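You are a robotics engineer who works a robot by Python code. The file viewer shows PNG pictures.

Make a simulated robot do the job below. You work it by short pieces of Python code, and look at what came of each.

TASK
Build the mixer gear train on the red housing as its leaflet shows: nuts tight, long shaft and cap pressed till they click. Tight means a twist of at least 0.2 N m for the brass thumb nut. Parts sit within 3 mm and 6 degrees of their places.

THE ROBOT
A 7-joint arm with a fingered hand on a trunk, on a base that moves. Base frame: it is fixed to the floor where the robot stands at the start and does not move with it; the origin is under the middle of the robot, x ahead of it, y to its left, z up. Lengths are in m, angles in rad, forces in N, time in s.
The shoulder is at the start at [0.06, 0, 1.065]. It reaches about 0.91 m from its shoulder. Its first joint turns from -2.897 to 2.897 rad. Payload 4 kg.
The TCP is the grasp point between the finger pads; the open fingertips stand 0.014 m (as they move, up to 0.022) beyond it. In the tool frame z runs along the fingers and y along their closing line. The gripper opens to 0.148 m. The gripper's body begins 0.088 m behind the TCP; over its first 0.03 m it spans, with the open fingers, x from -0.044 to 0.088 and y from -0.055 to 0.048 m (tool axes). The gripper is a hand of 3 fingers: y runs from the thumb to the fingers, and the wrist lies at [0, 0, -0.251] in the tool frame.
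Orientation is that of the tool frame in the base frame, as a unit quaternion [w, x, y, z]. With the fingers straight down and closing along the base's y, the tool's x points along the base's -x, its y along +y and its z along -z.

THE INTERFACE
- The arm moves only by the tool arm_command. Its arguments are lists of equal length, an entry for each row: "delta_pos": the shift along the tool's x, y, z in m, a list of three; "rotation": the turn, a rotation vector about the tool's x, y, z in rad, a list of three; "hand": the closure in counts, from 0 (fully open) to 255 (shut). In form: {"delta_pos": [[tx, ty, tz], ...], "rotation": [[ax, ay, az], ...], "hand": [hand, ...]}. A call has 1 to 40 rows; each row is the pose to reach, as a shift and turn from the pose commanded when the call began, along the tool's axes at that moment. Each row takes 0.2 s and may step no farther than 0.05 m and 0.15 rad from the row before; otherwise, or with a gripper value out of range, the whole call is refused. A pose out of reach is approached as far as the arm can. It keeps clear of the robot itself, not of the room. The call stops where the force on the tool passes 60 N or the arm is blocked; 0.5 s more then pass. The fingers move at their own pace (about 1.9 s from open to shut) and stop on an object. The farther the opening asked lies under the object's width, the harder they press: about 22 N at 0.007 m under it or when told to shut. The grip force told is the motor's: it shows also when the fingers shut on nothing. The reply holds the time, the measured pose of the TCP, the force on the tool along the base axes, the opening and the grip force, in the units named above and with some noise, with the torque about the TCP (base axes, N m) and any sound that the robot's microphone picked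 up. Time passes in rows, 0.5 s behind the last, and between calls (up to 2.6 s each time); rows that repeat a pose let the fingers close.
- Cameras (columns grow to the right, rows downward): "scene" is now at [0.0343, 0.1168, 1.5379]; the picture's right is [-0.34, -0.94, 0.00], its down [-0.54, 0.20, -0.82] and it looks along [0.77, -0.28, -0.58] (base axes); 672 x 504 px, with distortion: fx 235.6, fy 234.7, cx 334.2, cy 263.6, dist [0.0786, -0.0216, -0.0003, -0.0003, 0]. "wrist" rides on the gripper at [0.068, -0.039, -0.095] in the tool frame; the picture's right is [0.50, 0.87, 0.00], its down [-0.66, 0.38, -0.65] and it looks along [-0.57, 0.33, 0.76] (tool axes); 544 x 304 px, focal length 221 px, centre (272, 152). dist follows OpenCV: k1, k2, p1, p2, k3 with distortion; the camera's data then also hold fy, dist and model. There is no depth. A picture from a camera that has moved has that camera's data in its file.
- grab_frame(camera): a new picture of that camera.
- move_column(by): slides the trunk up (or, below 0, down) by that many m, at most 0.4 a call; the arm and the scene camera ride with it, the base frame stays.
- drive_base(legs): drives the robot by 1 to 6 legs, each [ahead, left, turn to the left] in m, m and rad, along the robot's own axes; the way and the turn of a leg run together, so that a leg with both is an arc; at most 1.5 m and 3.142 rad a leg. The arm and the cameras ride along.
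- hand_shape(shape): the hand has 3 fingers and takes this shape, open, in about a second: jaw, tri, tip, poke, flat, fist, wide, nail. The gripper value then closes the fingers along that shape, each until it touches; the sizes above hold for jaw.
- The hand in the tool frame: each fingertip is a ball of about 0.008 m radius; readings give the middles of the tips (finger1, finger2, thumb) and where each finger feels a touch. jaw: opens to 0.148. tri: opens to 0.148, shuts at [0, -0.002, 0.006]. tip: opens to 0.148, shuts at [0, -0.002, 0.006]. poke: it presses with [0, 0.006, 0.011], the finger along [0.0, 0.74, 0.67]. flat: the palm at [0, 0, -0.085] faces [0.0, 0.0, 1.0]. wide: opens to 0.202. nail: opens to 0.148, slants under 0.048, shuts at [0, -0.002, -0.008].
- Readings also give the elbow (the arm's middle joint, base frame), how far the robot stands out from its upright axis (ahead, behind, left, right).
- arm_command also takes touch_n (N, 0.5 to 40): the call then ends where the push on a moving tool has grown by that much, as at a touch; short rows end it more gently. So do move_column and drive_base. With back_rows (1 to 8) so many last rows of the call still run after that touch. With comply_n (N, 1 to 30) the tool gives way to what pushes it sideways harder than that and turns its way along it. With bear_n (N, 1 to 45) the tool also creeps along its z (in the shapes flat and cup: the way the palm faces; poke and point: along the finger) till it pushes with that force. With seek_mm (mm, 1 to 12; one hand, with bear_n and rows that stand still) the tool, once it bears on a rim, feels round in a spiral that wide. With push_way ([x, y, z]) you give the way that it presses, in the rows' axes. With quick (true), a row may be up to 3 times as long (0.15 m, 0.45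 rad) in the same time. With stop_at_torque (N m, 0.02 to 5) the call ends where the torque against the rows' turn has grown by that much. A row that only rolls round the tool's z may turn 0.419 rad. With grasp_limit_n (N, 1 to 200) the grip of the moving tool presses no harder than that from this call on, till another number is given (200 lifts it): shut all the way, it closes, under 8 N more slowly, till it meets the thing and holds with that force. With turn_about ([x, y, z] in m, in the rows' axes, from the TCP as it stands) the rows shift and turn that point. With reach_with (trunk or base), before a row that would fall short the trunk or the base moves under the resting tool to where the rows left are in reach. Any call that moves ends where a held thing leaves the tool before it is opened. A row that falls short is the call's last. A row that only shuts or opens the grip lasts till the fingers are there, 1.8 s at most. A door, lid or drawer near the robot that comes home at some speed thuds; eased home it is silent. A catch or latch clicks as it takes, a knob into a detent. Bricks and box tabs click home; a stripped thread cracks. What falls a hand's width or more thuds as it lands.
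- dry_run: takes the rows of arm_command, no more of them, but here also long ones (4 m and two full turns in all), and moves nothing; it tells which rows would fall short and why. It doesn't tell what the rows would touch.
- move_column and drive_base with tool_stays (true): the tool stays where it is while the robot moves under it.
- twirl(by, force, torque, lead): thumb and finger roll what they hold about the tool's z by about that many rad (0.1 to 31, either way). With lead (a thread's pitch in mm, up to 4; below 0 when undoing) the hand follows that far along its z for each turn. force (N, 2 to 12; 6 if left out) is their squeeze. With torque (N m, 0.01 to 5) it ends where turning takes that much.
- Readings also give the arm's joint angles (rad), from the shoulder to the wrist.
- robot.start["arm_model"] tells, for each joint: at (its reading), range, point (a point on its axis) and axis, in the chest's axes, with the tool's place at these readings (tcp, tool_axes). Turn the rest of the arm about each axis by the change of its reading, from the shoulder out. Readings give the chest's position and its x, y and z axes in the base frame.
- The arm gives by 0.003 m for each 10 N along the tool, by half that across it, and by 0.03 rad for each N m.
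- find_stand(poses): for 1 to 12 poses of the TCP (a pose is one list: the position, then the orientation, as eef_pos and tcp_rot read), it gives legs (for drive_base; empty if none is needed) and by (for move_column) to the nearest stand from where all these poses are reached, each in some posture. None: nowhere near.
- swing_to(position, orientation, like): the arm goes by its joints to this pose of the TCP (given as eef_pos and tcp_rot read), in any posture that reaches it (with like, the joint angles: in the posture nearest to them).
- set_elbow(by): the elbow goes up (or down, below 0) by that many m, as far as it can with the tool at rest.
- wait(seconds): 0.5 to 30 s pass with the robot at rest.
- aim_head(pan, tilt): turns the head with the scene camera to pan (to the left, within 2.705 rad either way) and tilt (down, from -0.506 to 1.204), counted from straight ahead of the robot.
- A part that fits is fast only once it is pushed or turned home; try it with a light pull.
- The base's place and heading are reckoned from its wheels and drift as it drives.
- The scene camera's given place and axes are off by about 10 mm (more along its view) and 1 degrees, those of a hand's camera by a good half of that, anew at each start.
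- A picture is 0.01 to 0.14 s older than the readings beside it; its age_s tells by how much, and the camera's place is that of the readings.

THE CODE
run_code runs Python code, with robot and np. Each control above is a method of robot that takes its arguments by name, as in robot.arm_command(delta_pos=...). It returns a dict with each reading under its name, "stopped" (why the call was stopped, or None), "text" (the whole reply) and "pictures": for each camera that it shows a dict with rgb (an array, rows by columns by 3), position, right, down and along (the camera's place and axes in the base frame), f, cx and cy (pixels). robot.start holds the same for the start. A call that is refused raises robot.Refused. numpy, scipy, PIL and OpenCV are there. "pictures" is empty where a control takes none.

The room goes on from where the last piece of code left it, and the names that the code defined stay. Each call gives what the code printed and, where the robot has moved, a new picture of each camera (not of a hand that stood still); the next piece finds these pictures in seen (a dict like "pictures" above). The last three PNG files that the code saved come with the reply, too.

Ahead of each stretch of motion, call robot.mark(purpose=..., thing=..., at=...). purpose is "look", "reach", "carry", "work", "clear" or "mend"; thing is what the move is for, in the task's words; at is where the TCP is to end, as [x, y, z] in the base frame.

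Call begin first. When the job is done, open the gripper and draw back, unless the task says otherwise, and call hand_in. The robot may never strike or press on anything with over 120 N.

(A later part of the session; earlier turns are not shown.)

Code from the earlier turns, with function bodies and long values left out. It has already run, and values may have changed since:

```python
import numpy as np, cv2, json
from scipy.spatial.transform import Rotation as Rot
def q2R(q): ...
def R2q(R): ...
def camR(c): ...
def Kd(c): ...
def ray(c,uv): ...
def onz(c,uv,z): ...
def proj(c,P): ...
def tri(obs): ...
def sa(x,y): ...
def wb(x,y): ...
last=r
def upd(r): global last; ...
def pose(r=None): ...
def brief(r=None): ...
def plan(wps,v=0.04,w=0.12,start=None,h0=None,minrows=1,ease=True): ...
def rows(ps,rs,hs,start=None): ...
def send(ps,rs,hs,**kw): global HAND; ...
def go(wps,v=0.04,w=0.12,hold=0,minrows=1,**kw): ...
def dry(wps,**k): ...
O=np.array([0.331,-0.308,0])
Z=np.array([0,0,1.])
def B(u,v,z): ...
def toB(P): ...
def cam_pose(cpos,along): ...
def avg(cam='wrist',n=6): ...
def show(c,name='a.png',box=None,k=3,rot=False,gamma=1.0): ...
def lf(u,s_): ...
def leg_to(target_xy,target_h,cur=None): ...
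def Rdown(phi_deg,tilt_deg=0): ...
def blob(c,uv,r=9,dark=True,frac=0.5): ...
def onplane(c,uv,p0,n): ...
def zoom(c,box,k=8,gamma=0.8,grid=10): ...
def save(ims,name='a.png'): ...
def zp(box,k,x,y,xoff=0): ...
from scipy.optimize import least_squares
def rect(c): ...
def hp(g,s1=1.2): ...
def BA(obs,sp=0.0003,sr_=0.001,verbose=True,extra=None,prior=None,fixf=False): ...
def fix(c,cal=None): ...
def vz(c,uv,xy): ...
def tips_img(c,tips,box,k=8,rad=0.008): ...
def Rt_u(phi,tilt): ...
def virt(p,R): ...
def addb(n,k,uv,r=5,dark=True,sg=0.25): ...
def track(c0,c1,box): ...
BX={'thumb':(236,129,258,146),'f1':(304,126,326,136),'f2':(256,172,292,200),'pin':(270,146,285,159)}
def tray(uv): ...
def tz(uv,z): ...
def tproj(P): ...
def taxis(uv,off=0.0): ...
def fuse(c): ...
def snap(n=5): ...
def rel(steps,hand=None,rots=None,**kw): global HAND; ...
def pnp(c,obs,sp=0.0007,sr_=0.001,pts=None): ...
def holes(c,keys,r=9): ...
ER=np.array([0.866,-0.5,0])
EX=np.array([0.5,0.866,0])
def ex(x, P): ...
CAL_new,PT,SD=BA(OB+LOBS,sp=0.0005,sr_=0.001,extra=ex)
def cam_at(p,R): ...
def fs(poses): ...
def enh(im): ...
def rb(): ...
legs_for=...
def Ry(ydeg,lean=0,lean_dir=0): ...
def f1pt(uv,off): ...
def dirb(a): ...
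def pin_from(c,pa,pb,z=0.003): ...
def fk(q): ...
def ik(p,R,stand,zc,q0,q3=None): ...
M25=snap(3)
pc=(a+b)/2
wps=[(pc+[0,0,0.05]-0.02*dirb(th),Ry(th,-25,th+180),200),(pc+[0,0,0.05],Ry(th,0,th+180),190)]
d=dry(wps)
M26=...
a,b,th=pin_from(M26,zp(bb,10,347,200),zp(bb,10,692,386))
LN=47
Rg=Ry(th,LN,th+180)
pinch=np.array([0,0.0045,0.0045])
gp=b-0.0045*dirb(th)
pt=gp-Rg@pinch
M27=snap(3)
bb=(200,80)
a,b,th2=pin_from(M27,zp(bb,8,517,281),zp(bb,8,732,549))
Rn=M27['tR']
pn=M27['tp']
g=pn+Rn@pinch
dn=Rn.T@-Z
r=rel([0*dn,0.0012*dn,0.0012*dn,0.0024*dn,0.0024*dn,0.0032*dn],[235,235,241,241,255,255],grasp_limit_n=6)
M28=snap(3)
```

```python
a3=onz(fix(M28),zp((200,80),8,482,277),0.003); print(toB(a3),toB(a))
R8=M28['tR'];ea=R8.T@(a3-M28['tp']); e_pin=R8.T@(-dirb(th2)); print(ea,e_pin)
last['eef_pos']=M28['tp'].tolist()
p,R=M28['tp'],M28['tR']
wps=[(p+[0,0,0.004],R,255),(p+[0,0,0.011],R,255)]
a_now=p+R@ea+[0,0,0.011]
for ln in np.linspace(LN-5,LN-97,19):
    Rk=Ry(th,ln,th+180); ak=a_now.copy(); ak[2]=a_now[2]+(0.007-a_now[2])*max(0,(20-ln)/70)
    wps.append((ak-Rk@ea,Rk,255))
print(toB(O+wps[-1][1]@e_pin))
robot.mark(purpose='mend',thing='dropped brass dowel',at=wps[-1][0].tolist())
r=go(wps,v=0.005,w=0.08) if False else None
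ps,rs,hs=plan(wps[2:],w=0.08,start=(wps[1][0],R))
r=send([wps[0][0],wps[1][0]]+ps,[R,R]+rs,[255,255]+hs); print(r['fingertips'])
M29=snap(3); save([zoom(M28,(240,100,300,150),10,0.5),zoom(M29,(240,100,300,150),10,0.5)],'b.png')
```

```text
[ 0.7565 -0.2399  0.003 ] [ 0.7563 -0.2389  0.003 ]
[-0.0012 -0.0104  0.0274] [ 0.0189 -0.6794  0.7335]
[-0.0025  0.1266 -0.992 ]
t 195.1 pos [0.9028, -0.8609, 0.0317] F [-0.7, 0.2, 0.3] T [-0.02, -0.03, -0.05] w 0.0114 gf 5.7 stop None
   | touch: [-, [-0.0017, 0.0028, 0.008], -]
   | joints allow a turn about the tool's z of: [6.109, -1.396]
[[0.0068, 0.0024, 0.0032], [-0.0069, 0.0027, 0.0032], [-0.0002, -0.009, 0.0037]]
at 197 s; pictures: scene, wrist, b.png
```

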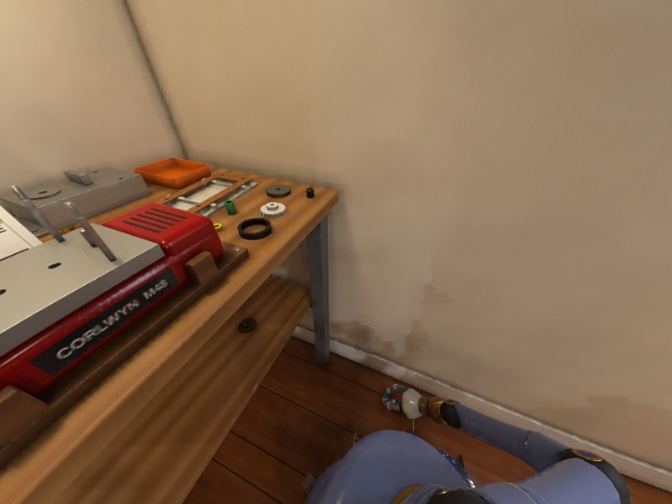

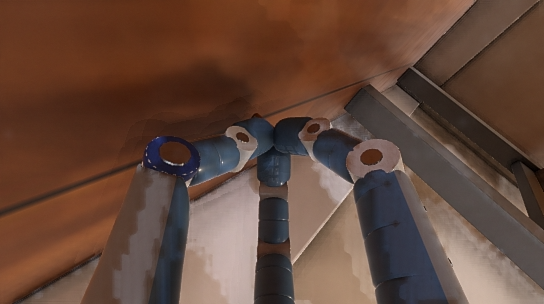

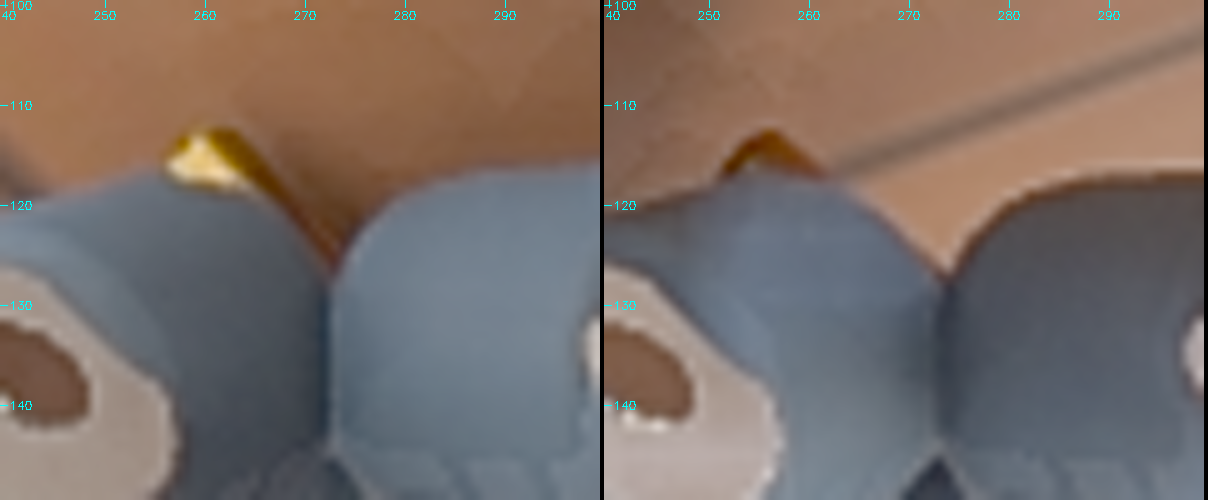

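```python
def tx(uv,x):
    o,v=tray(uv);return o+v*(x-o[0])/v[0]
uv0=tproj(ea)[0]; ea2=tx(uv0+[-4.6,0.2],ea[0]); print(ea,ea2)
p,R=M29['tp'],M29['tR']; dn=R.T@-Z; bk=R.T@(-dirb(th))
h=(p+R@ea2)[2]; print(h)
r=rel([dn*x for x in np.r_[np.linspace(0.0015,h-0.001,3),h-0.0003,h+0.0004]],255)
M30=snap(1); save([zoom(M29,(240,100,300,150),10,0.5),zoom(M30,(240,100,300,150),10,0.5)],'b.png'); print(M30['tp']+M30['tR']@ea2)
```

```text
[-0.0012 -0.0104  0.0274] [-0.0012 -0.0136  0.0245]
0.005929959645337081
t 200.2 pos [0.9039, -0.8605, 0.0268] F [-0.3, -0.8, -0.5] T [0.03, 0.02, 0.0] w 0.0114 gf 5.7 stop None
   | touch: [[0.0032, 0.003, 0.0074], [-0.0012, 0.0042, 0.0077], -]
   | joints allow a turn about the tool's z of: [6.109, -1.396]
[ 0.91   -0.8515 -0.    ]
at 201 s; pictures: scene, wrist, b.png
```

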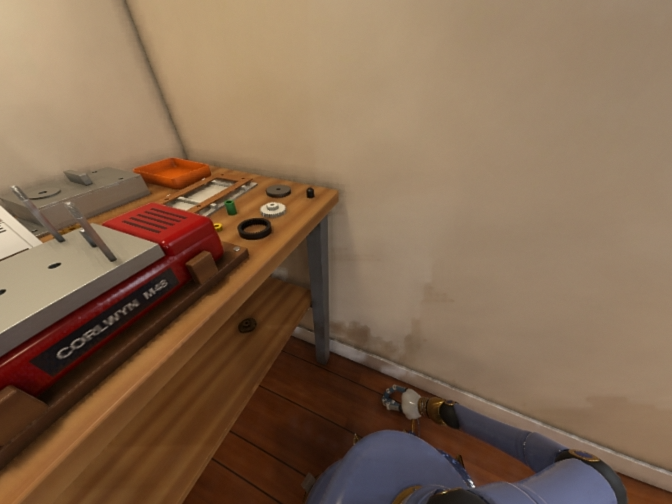

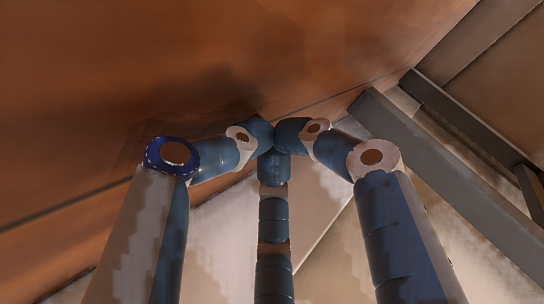

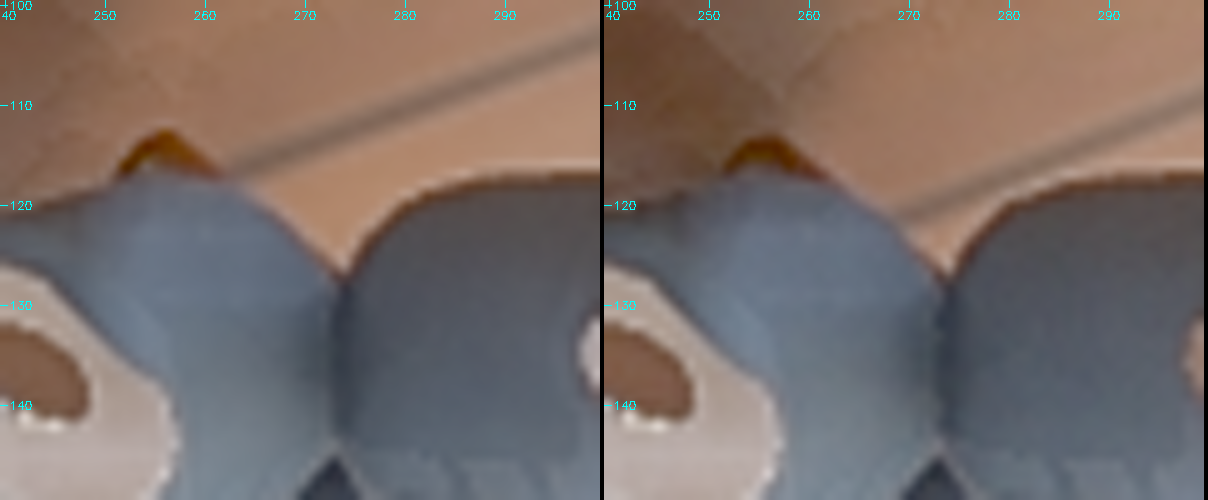

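```python
robot.mark(purpose='mend',thing='dropped brass dowel',at=(M30['tp']-0.03*dirb(th)+0.018*Z).tolist())
st=[0.0015*bk,0.003*bk,0.0042*bk,0.0042*bk,0.0042*bk,0.0042*bk,0.0042*bk,0.006*bk,0.009*bk-0.001*dn,0.016*bk-0.004*dn,0.026*bk-0.012*dn,0.03*bk-0.018*dn]
r=rel(st,[255,255,255,255,241,241,241,241,241,238,228,215]); print(r['fingertips'])
M31=snap(3); show(M31,'a.png',k=3,gamma=0.6)
```

```text
t 204.6 pos [0.8868, -0.8853, 0.0436] F [0.3, 0.3, 0.0] T [-0.04, -0.02, -0.02] w 0.0222 gf 0.0 stop None
   | joints allow a turn about the tool's z of: [6.109, -1.396]
[[0.0166, 0.0091, 0.0065], [-0.0167, 0.0111, 0.0067], [-0.0004, -0.0195, 0.0064]]
at 205 s; pictures: scene, wrist, a.png
```

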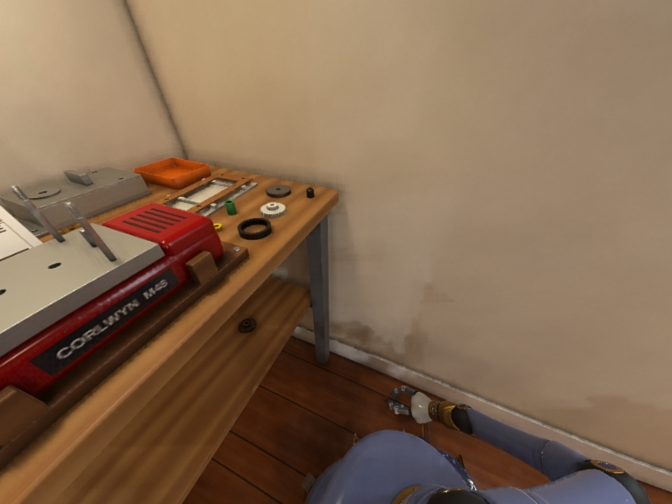

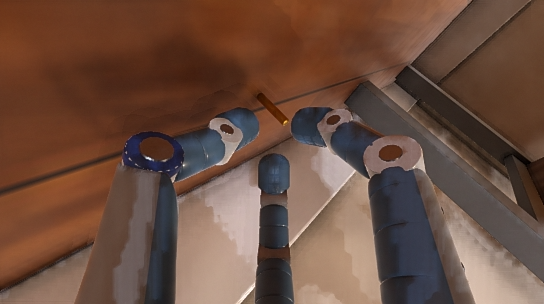

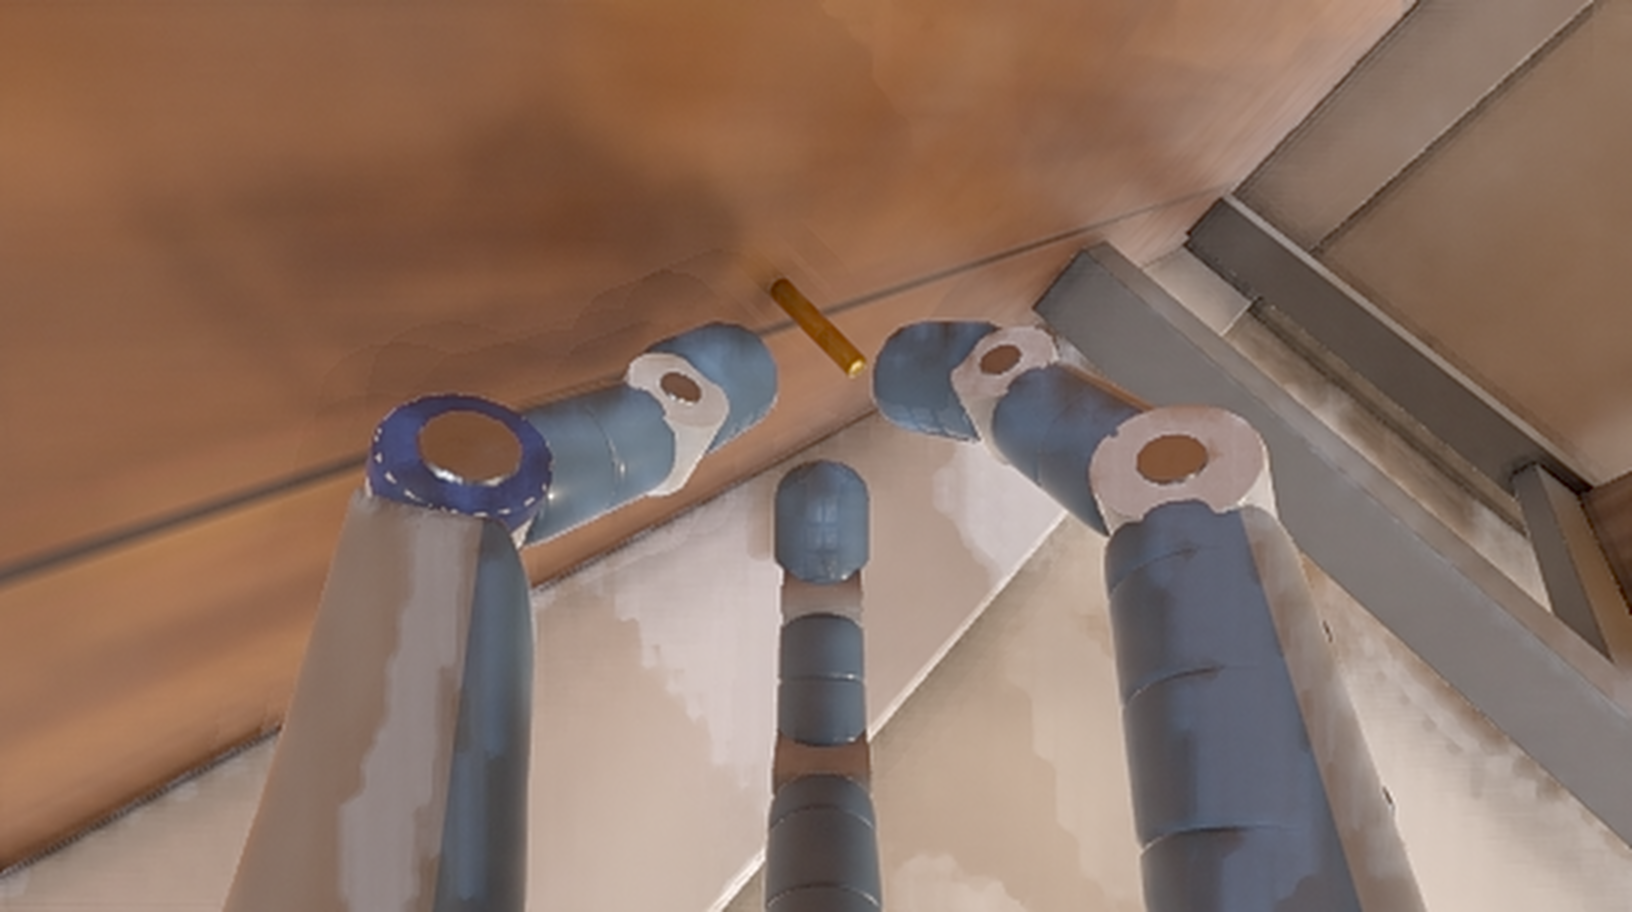

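```python
cf=fix(M31)
base=onz(cf,wb(779,287),0.0); print(toB(base),vz(cf,wb(857,368),base))
last['eef_pos']=M31['tp'].tolist()
p,R=pose()
pt=base.copy();pt[2]=0.062
wps=[(p+[0,0,0.018],Ry(th,-38,th+180),215),(pt+[0,0,0.006],Ry(th,-12,th+180),215),(pt,Ry(th),215)]
robot.mark(purpose='mend',thing='dropped brass dowel',at=np.r_[pt[:2],0.027].tolist())
r=go(wps,v=0.02,w=0.1,hold=1); print(r['fingertips'])
M32=snap(3); save(zoom(M32,(235,80,315,150),14,0.6),'b.png')
```

```text
[ 0.7551 -0.2517  0.    ] (np.float64(0.02871076331244196), np.float64(0.00034802487661864286))
t 207.0 pos [0.9075, -0.8578, 0.063] F [-0.5, 0.0, -0.1] T [-0.02, 0.0, 0.01] w 0.0228 gf 0.0 stop None
   | joints allow a turn about the tool's z of: [5.411, -3.142]
[[0.0173, 0.01, 0.0066], [-0.0167, 0.0111, 0.0067], [-0.0004, -0.0195, 0.0064]]
at 207 s; pictures: scene, wrist, b.png
```

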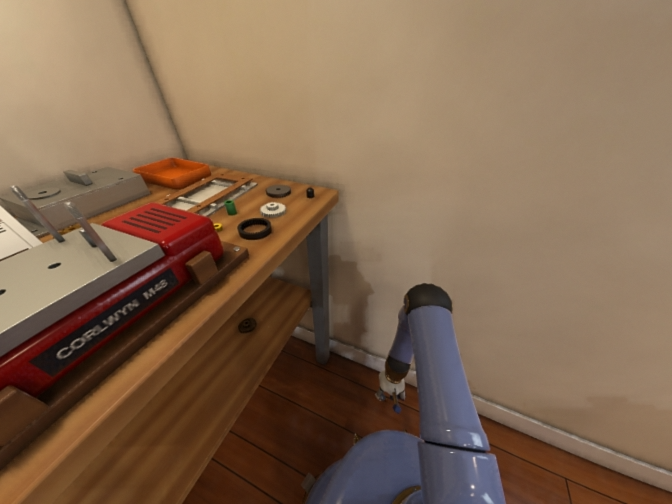

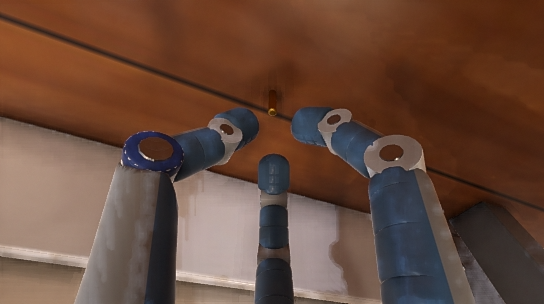

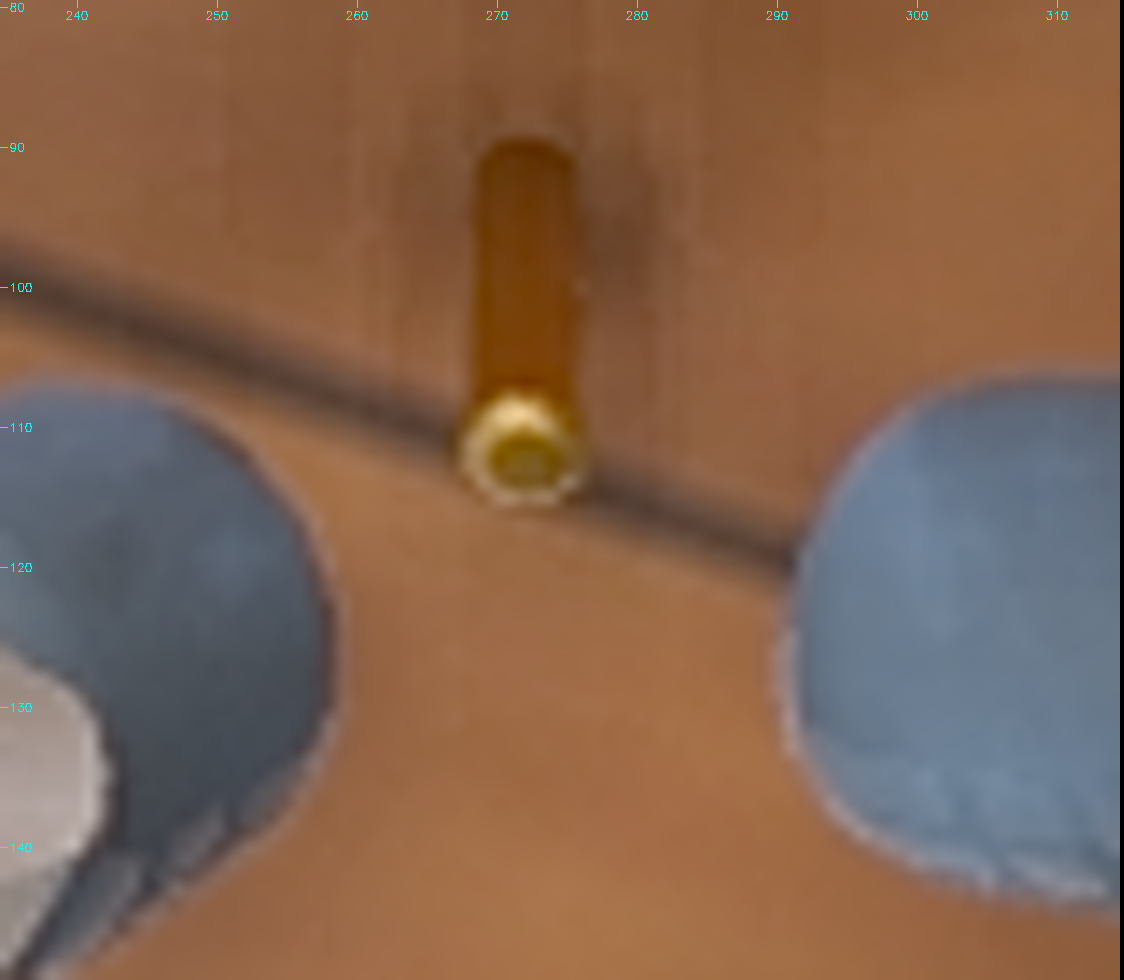

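```python
p,R=M32['tp'],M32['tR']; dn=R.T@-Z
top=onz(fix(M32),(271.9,112.2),0.0283); q=R.T@(top-p); print(q, R.T@(onz(fix(M32),(272.0,92.6),0.0)-p))
d0=q-np.array([0,0.0004,-0.002])
r=rel([d0-0.022*dn,d0-0.012*dn,d0-0.004*dn,d0,d0],[220,226,228,228,228]); print(r['fingertips'])
M33=snap(2); save(tips_img(M33,last['fingertips'],(225,100,325,190),10),'b.png')
```

```text
[ 0.0007 -0.0024  0.0339] [ 0.0011 -0.0026  0.0622]
t 208.1 pos [0.9054, -0.8612, 0.0253] F [0.1, 0.5, 1.0] T [-0.01, -0.01, -0.02] w 0.0158 gf 0.1 stop None
   | joints allow a turn about the tool's z of: [6.283, -4.712]
[[0.0121, 0.0071, 0.0049], [-0.0118, 0.0068, 0.0048], [-0.0007, -0.0145, 0.0057]]
at 208 s; pictures: scene, wrist, b.png
```

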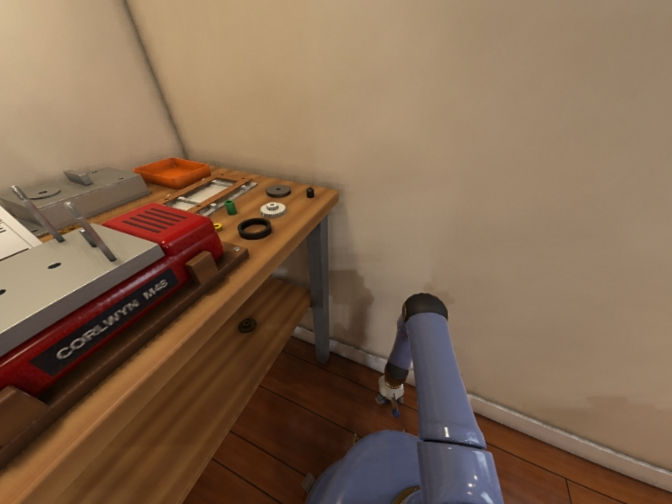

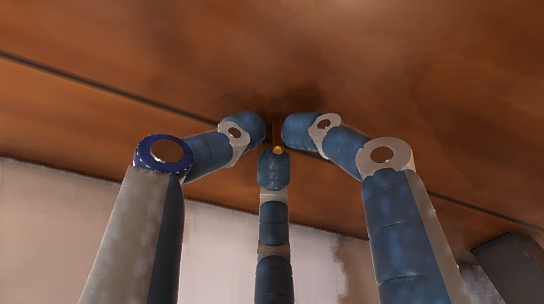

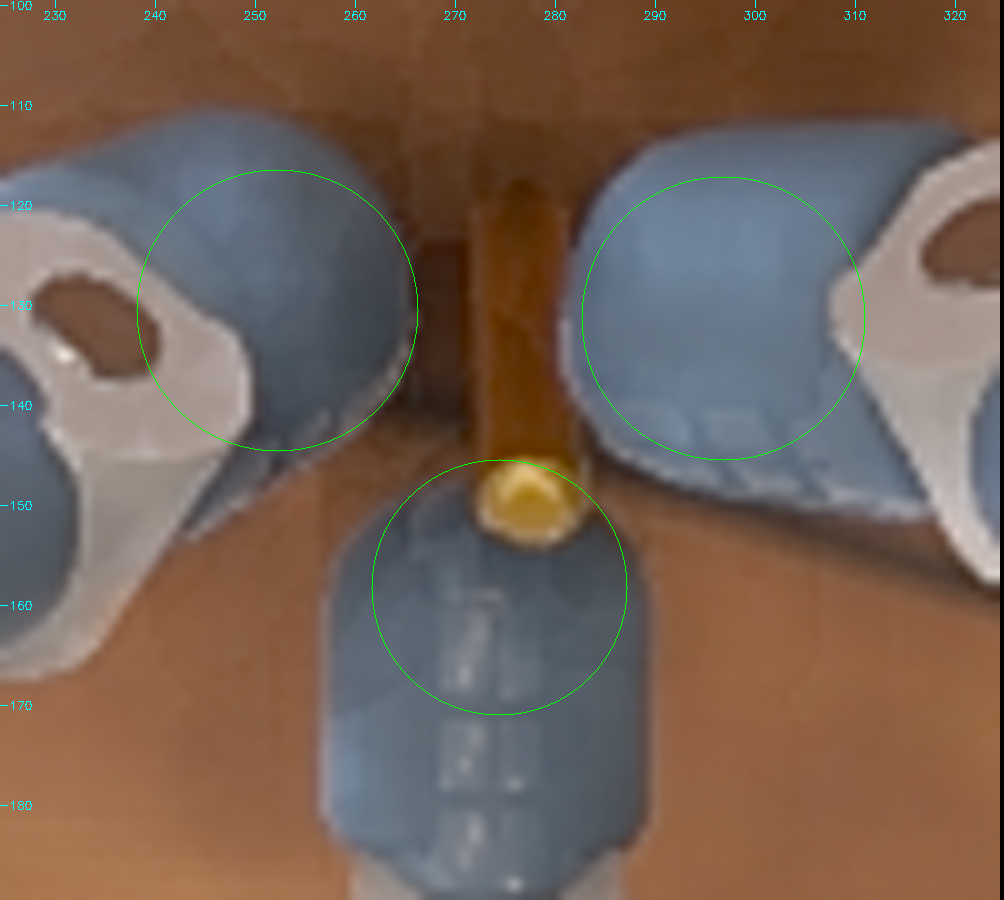

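```python
zt=M33['tp'][2]-0.0283
q=tz((277.6,150.0),zt); print(q,q@EX,q@ER)
d0=0.0019*EX+(q@ER)*0.6*ER
r=rel([d0,d0,d0,d0],[228,228,255,255],grasp_limit_n=5); print(r['fingertips'])
M34=snap(2); save(tips_img(M34,last['fingertips'],(225,100,325,190),10),'b.png')
```

```text
[ 0.0005  0.0013 -0.003 ] 0.0014177135496069937 -0.00023609939080421134
t 209.9 pos [0.9046, -0.8587, 0.0251] F [0.4, 0.0, 0.4] T [0.01, 0.03, -0.01] w 0.0029 gf 5.2 stop None
   | mean force: [0.2, 0.04, 0.25]
   | touch: [[0.0021, 0.0022, 0.0064], [-0.0039, 0.0022, 0.0048], [0.0002, -0.0018, 0.0065]]
   | joints allow a turn about the tool's z of: [6.283, -4.712]
[[0.0079, 0.0038, 0.0058], [-0.0073, 0.003, 0.0059], [0.0002, -0.0075, 0.0048]]
at 210 s; pictures: scene, wrist, b.png
```

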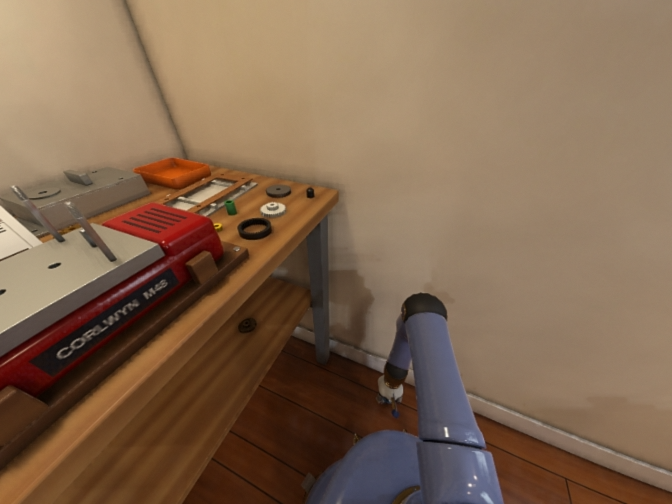

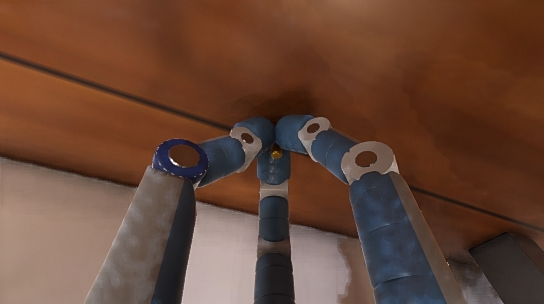

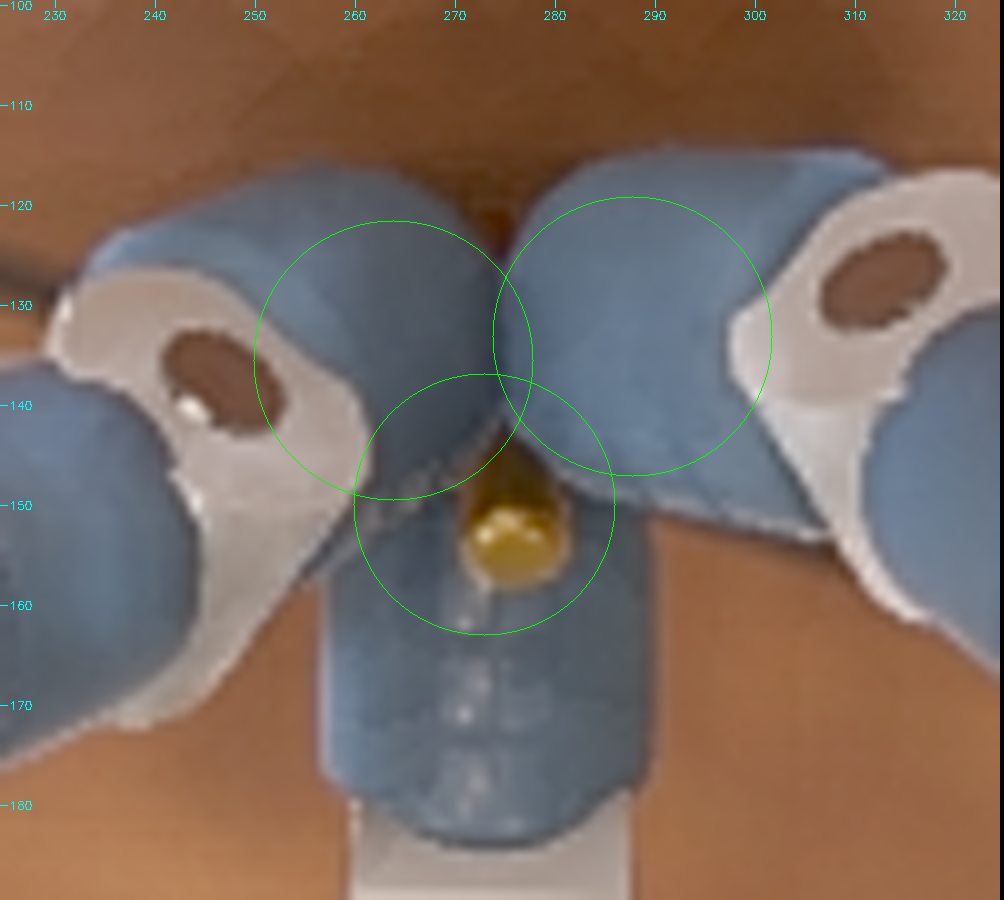

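```python
last['eef_pos']=M34['tp'].tolist()
p,R=pose()
c0,h0=rb()
robot.mark(purpose='mend',thing='dropped brass dowel',at=(PT['dB']+[0,0,0.05]).tolist())
hp_=B(c0[0],c0[1],0.48)+0.385*dirb(h0)
r=go([(p+[0,0,0.05],R,255),(np.r_[(p[:2]+hp_[:2])/2,0.25],Rdown(20),255),(hp_,Rdown(h0),255)],v=0.03)
if not r['stopped']:
    r=upd(robot.move_column(by=0.3)); brief()
if not r['stopped']:
    r=upd(robot.move_column(by=0.25)); brief(); print(toB(pose()[0]),r['chest position'],r['stands out'])
M35=snap(2); print({k:track(M34,M35,v) for k,v in BX.items()})
save(zoom(M35,(225,100,325,190),10),'b.png')
```

```text
t 213.8 pos [0.8558, -0.862, 0.4795] F [-0.4, -0.2, -0.3] T [-0.01, 0.02, 0.01] w 0.0031 gf 5.0 stop None
   | touch: [[0.0022, 0.0017, 0.0065], [-0.0033, 0.0014, 0.0053], [-0.0001, -0.0015, 0.0061]]
   | joints allow a turn about the tool's z of: [4.014, -1.92]
t 217.9 pos [0.8553, -0.8621, 0.78] F [-0.2, 0.0, -0.4] T [-0.04, 0.01, 0.02] w 0.003 gf 5.3 stop None
   | touch: [[0.0017, 0.0012, 0.0068], [-0.0032, 0.0021, 0.0059], [0.0002, -0.0026, 0.0059]]
t 221.6 pos [0.8551, -0.8604, 1.0298] F [-0.4, -1.1, -0.4] T [0.0, -0.03, 0.01] w 0.0032 gf 5.5 stop None
   | touch: [[0.0019, 0.0027, 0.0054], [-0.0026, 0.0016, 0.0045], [-0.0004, -0.002, 0.0061]]
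[ 0.7099 -0.2754  1.0298] [0.4745, -0.7984, 1.1205] [0.44, 0.299, 0.336, 0.298]
{'thumb': (np.float64(0.0), np.float64(0.125), 0.91), 'f1': (np.float64(0.25), np.float64(-0.125), 0.98), 'f2': (np.float64(-1.5), np.float64(0.25), 0.71), 'pin': (np.float64(0.375), np.float64(-0.25), 0.75)}
at 222 s; pictures: scene, wrist, b.png
```

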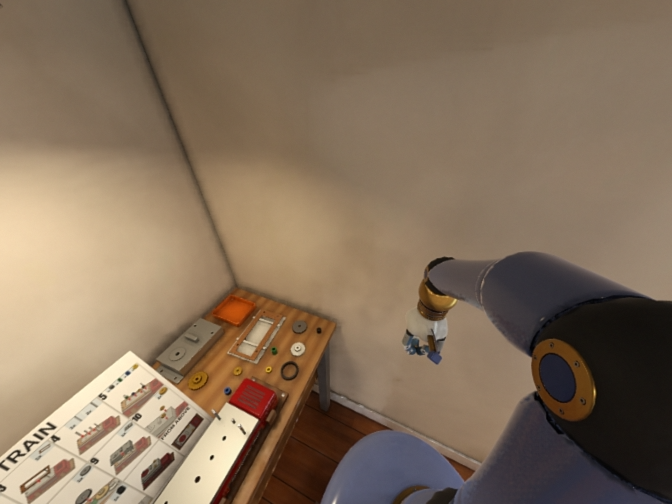

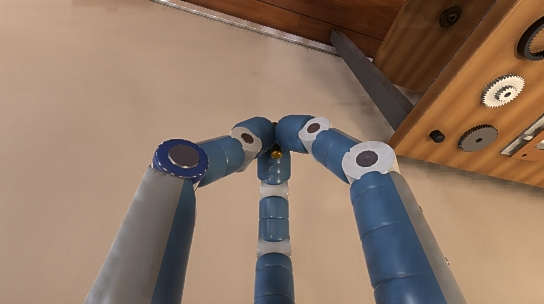

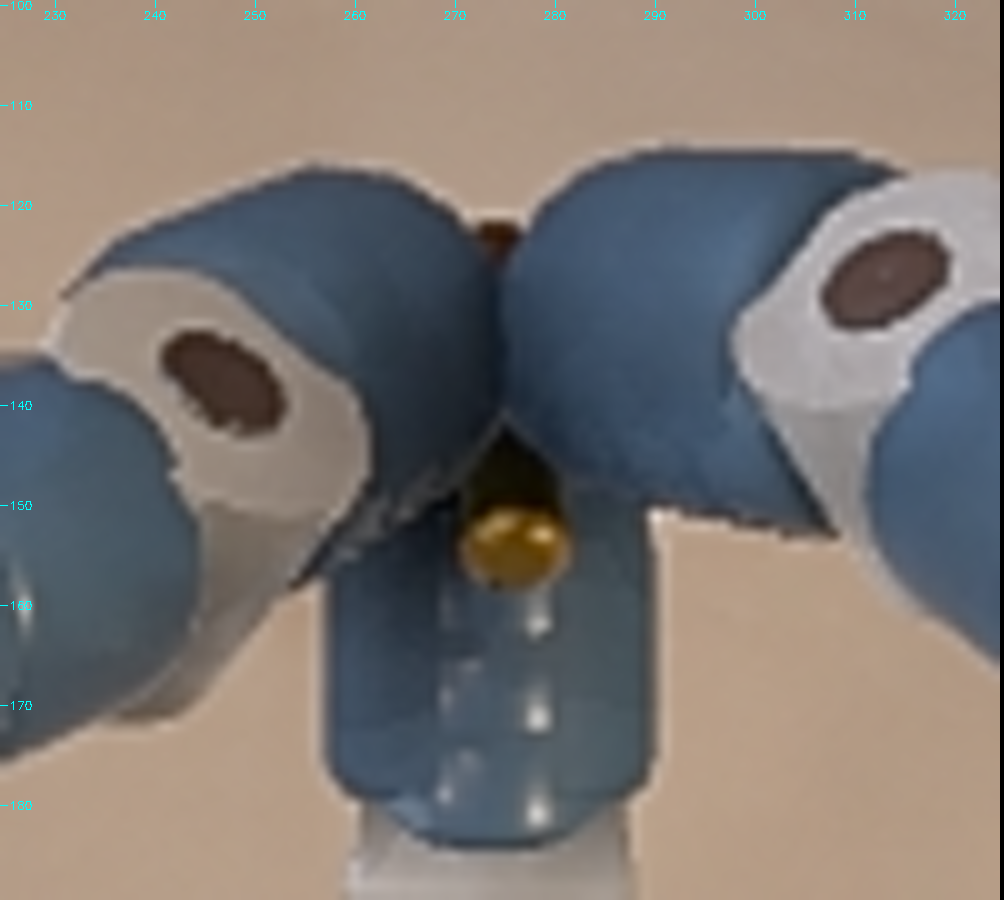

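```python
robot.mark(purpose='carry',thing='brass dowel',at=(PT['dB']+[0,0,0.05]).tolist())
r=upd(robot.drive_base(legs=legs_for([(0.45,-0.34,90),(0.45,-0.282,90)]))); brief(); print(rb(),toB(pose()[0]))
if not r['stopped']:
    tgt=PT['dB'].copy();tgt[2]=0.935
    wps=[(B(0.33,0.115,1.0),Rdown(50),255),(tgt+[0,0,0.012],Rdown(15),255),(tgt,Rdown(10),255)]
    d=dry(wps)
    if 'every row' in d['text']:
        r=go(wps,v=0.028); print(r['joint angles'])
        G1=snap(4); show(G1,'a.png',k=3); save(zoom(G1,(200,60,350,190),8,0.7),'b.png')
```

```text
t 226.0 pos [0.7753, -0.4066, 1.0289] F [-0.9, -0.5, -0.8] T [0.03, -0.02, -0.04] w 0.0032 gf 5.3 stop None
   | touch: [[0.0025, 0.0023, 0.0066], [-0.0026, 0.0024, 0.0054], [0.0001, -0.0014, 0.0061]]
(array([ 0.4496, -0.2836]), np.float64(90.61718864491385)) [0.4438 0.1007 1.0289]
every row is in reach
fingertips at the last pose, as now bent (base frame): [[0.61, -0.297, 0.931], [0.622, -0.309, 0.931], [0.607, -0.311, 0.932]]
t 229.0 pos [0.6115, -0.3054, 0.9365] F [-0.8, 0.6, -1.1] T [0.0, 0.03, 0.01] w 0.0032 gf 5.2 stop None
   | touch: [[0.0022, 0.0018, 0.0067], [-0.0025, 0.0027, 0.0049], [0.0001, -0.0014, 0.0063]]
   | joints allow a turn about the tool's z of: [3.142, -4.887]
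[-0.796, 0.428, -0.34, 2.053, 0.218, 0.696, 0.679]
at 229 s; pictures: scene, wrist, a.png, b.png
```

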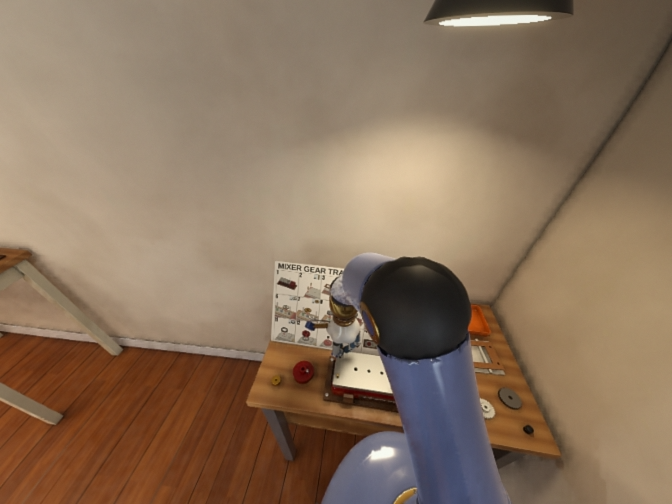

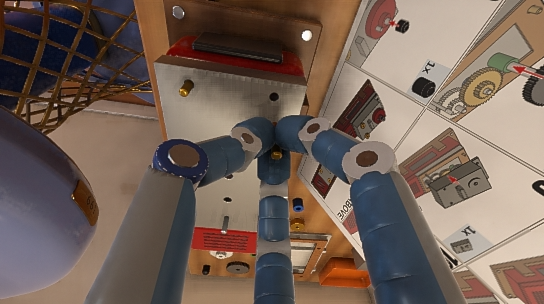

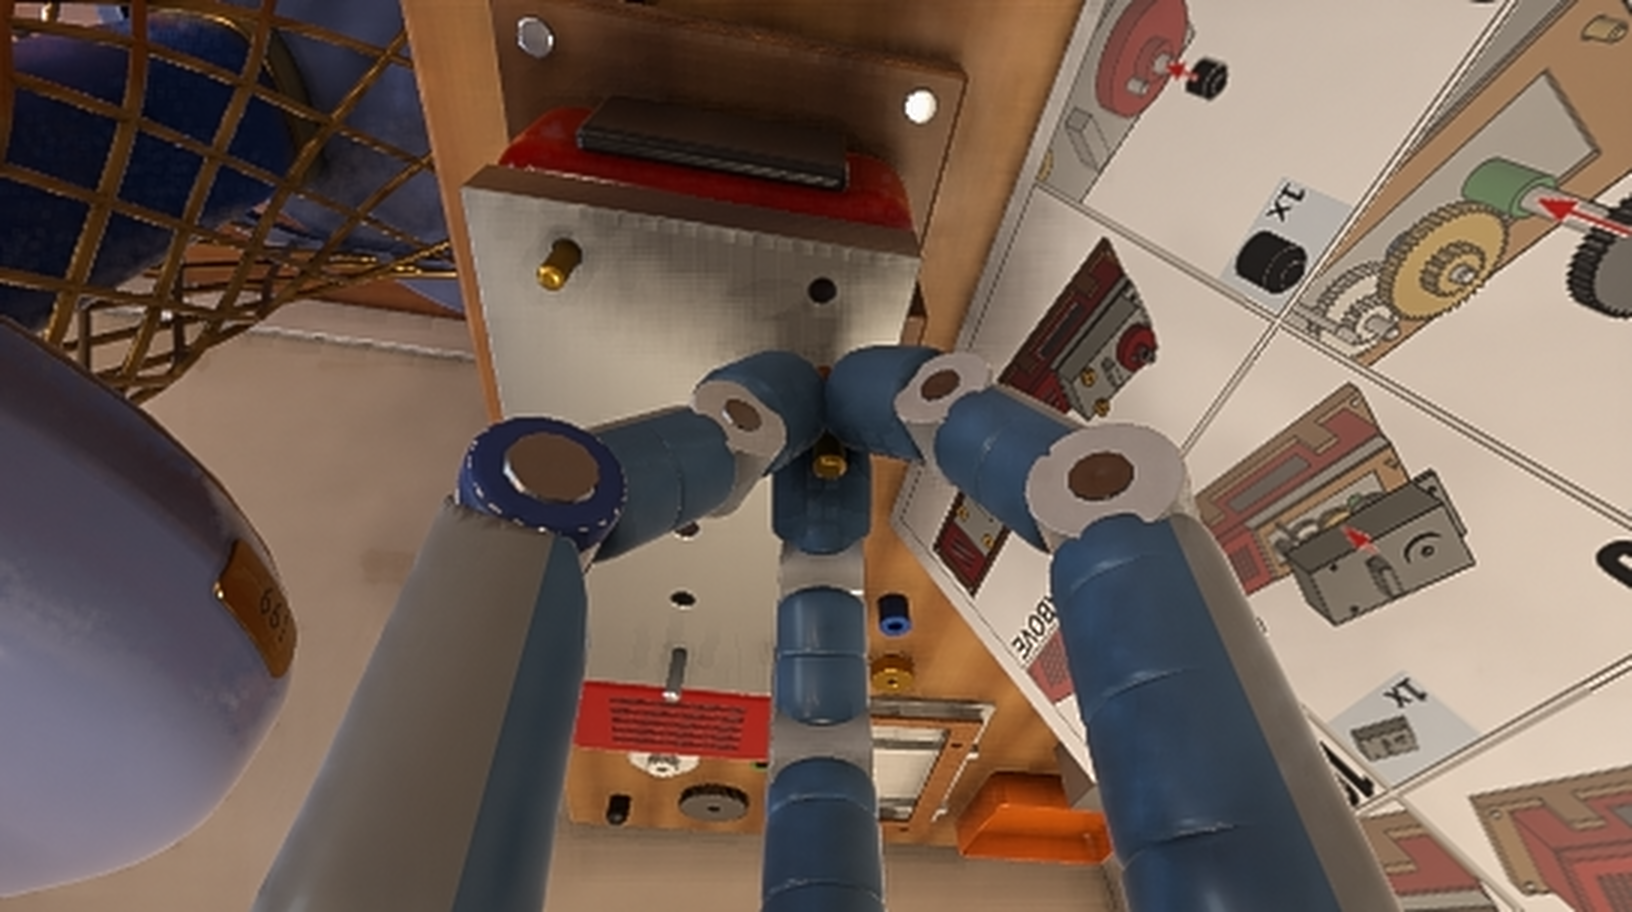

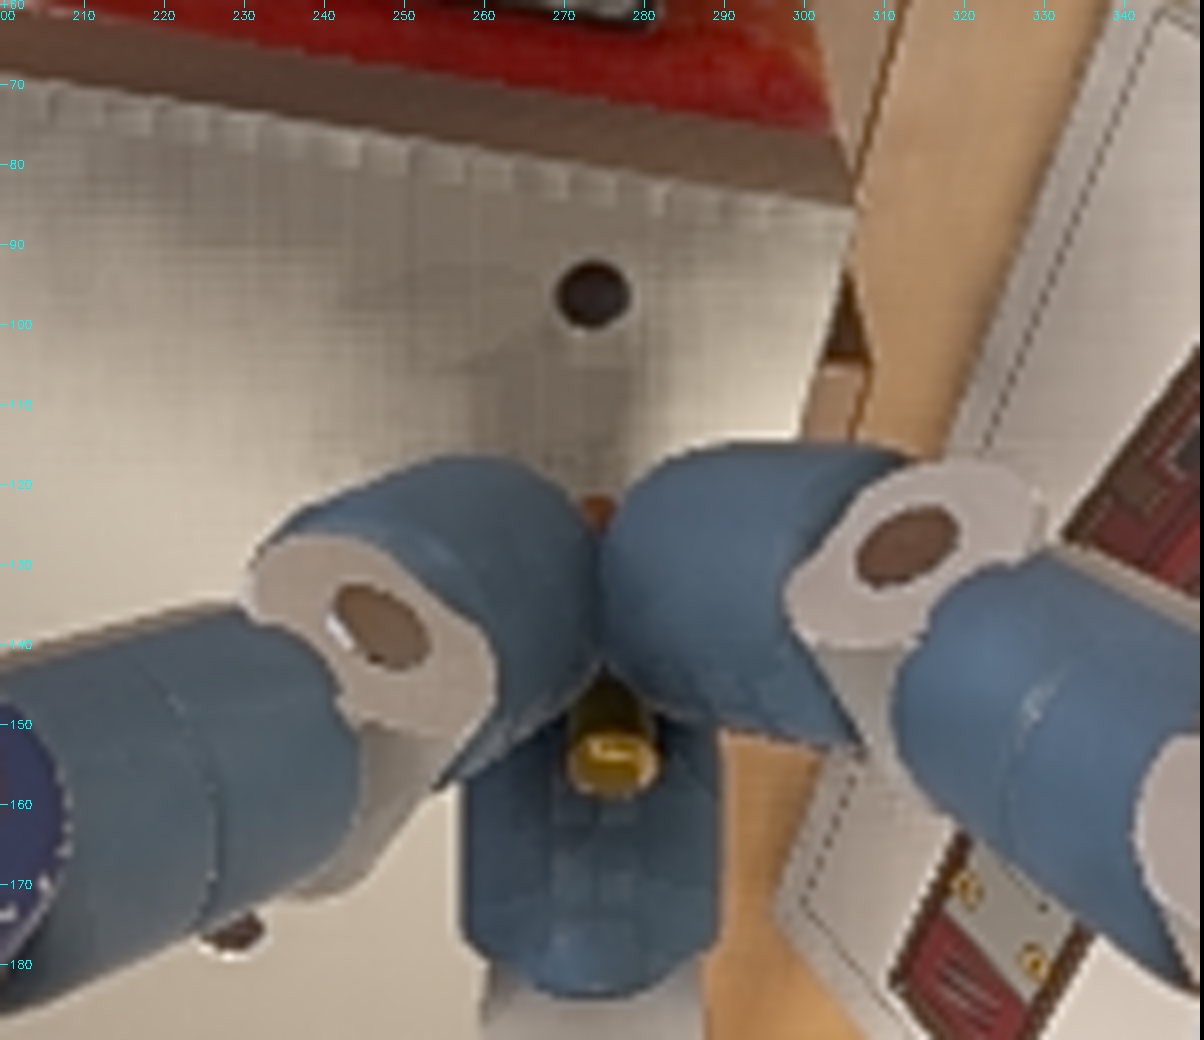

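```python
PT['dFtop']=PT['dF']+[0,0,0.0131]
PW={k:v.copy() for k,v in PT.items()}      # places in the frame of the first stand
def reloc(views):
    """views: [(picture,[(name,uv,sigma)])]; finds the drift of the present stand"""
    C0=PW['sL']*[1,1,0]
    def tf(x,P): return (P-C0)@Rot.from_euler('z',x[2]).as_matrix().T+C0+[x[0],x[1],0]
    def f(x):
        out=[x[:3]/0.03]
        for i,(c,obs) in enumerate(views):
            d=x[3+6*i:9+6*i];p,R=c['tp']+d[:3],Rot.from_rotvec(d[3:]).as_matrix()@c['tR']
            P=tf(x,np.array([PW[k] for k,_,_ in obs]))
            out+=[((tproj((P-p)@R)-np.array([o[1] for o in obs]))/np.array([o[2] for o in obs])[:,None]).ravel(),d[:3]/0.0005,d[3:]/0.001]
        return np.concatenate(out)
    so=least_squares(f,np.zeros(3+6*len(views)),x_scale=1e-3);x=so.x
    print('drift',x[:3]*1e3,'views',(x[3:].reshape(-1,6)*1e3).round(2).tolist(),'chi',np.round(so.fun[3:],1).tolist())
    for k in PW: PT[k]=tf(x,PW[k])
    return x
ob=[('dB',blob(G1,(273.6,96.3),8)[0],0.15),('sR',blob(G1,wb(683,599),7)[0],0.25),('cB',zp((200,60),8,857,209),0.6),('cF',np.array(wb(461,186)),0.7),('mot_top',np.array(wb(673,692)),0.8),('dFtop',np.array(wb(551,278)),0.8),('blue',np.array(wb(896,624)),1.0),('gray',np.array(wb(714,806)),1.0)]
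DR=reloc([(G1,ob)])
p,R=pnp(G1,ob)
hole=R.T@(PT['dB']-p); dn=R.T@-Z
bot=tz((274.3,121.5),0.0248)-0.00255*ER; topp=tz((276.2,155.2),0.0248-0.0283)
print('hole',hole,'bot',bot,'top',topp,'dn',dn)
print('dowel 1 was', tz((274.6,120.2),0.0247)-0.00255*ER,tz((277,152.2),0.0247-0.0283))
```

```text
drift [-3.624   2.7521 19.0495] views [[0.0, -0.0, 0.03, -0.13, -0.22, -0.02]] chi [0.2, -0.2, -0.3, -0.2, -0.1, -0.5, 0.5, 0.7, -0.3, 0.4, -0.4, 0.4, -0.3, 0.5, 0.1, 0.8, 0.0, -0.0, 0.1, -0.1, -0.2, -0.0]
pnp corr [-0.0015  0.0001  0.0324 -0.1256 -0.214  -0.0203] res [[0.02, -0.02], [-0.07, -0.06], [-0.05, -0.28], [0.33, 0.52], [-0.27, 0.32], [-0.32, 0.32], [-0.33, 0.54], [0.13, 0.76]]
hole [ 0.0039 -0.003   0.0508] bot [-0.002   0.0009  0.0248] top [-0.0028  0.0024 -0.0035] dn [0.001  0.0008 1.    ]
dowel 1 was [-0.001   0.0006  0.0247] [-0.0006  0.0016 -0.0036]
at 229 s; pictures: none, as the robot has not moved
```

```python
bot=np.array([-0.0014,0.0007,0.0245])
ax=np.array([0.0005,-0.001,0.028]);ax/=np.linalg.norm(ax)
rv=np.cross(ax,dn); Rr=Rot.from_rotvec(rv).as_matrix()
d0=hole-Rr@bot
robot.mark(purpose='carry',thing='brass dowel',at=(p+R@(d0+0.011*dn)).tolist())
r=rel([d0*0.4,d0-0.011*dn,d0-0.009*dn],255,[rv*0.5,rv,rv])
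G2=snap(3); save(zoom(G2,(200,60,350,190),8,0.7),'b.png')
ob=holes(G2,['sR'],7)+[('dB',blob(G2,proj(fix(G2),PT['dB'])[0],6)[0],0.3)]
p,R=pnp(G2,ob); hole=R.T@(PT['dB']-p); print(hole,ob,R.T@-Z)
```

```text
t 230.0 pos [0.6051, -0.3034, 0.9184] F [-0.4, 0.0, -0.4] T [-0.01, -0.03, 0.01] w 0.0032 gf 5.1 stop None
   | touch: [[0.0017, 0.0026, 0.0057], [-0.0034, 0.0021, 0.005], [0.0002, -0.0014, 0.0064]]
   | joints allow a turn about the tool's z of: [2.967, -4.887]
pnp corr [-1.1917 -0.4538  0.2331 -0.2734 -0.2419 -0.0256] res [[-0.03, 0.14], [-0.04, -0.28]]
[-0.0017  0.0011  0.0332] [('sR', array([226.4168, 214.9211]), 0.2), ('dB', array([274.5678, 117.9753]), 0.3)] [ 0.0126 -0.037   0.9992]
at 230 s; pictures: scene, wrist, b.png
```

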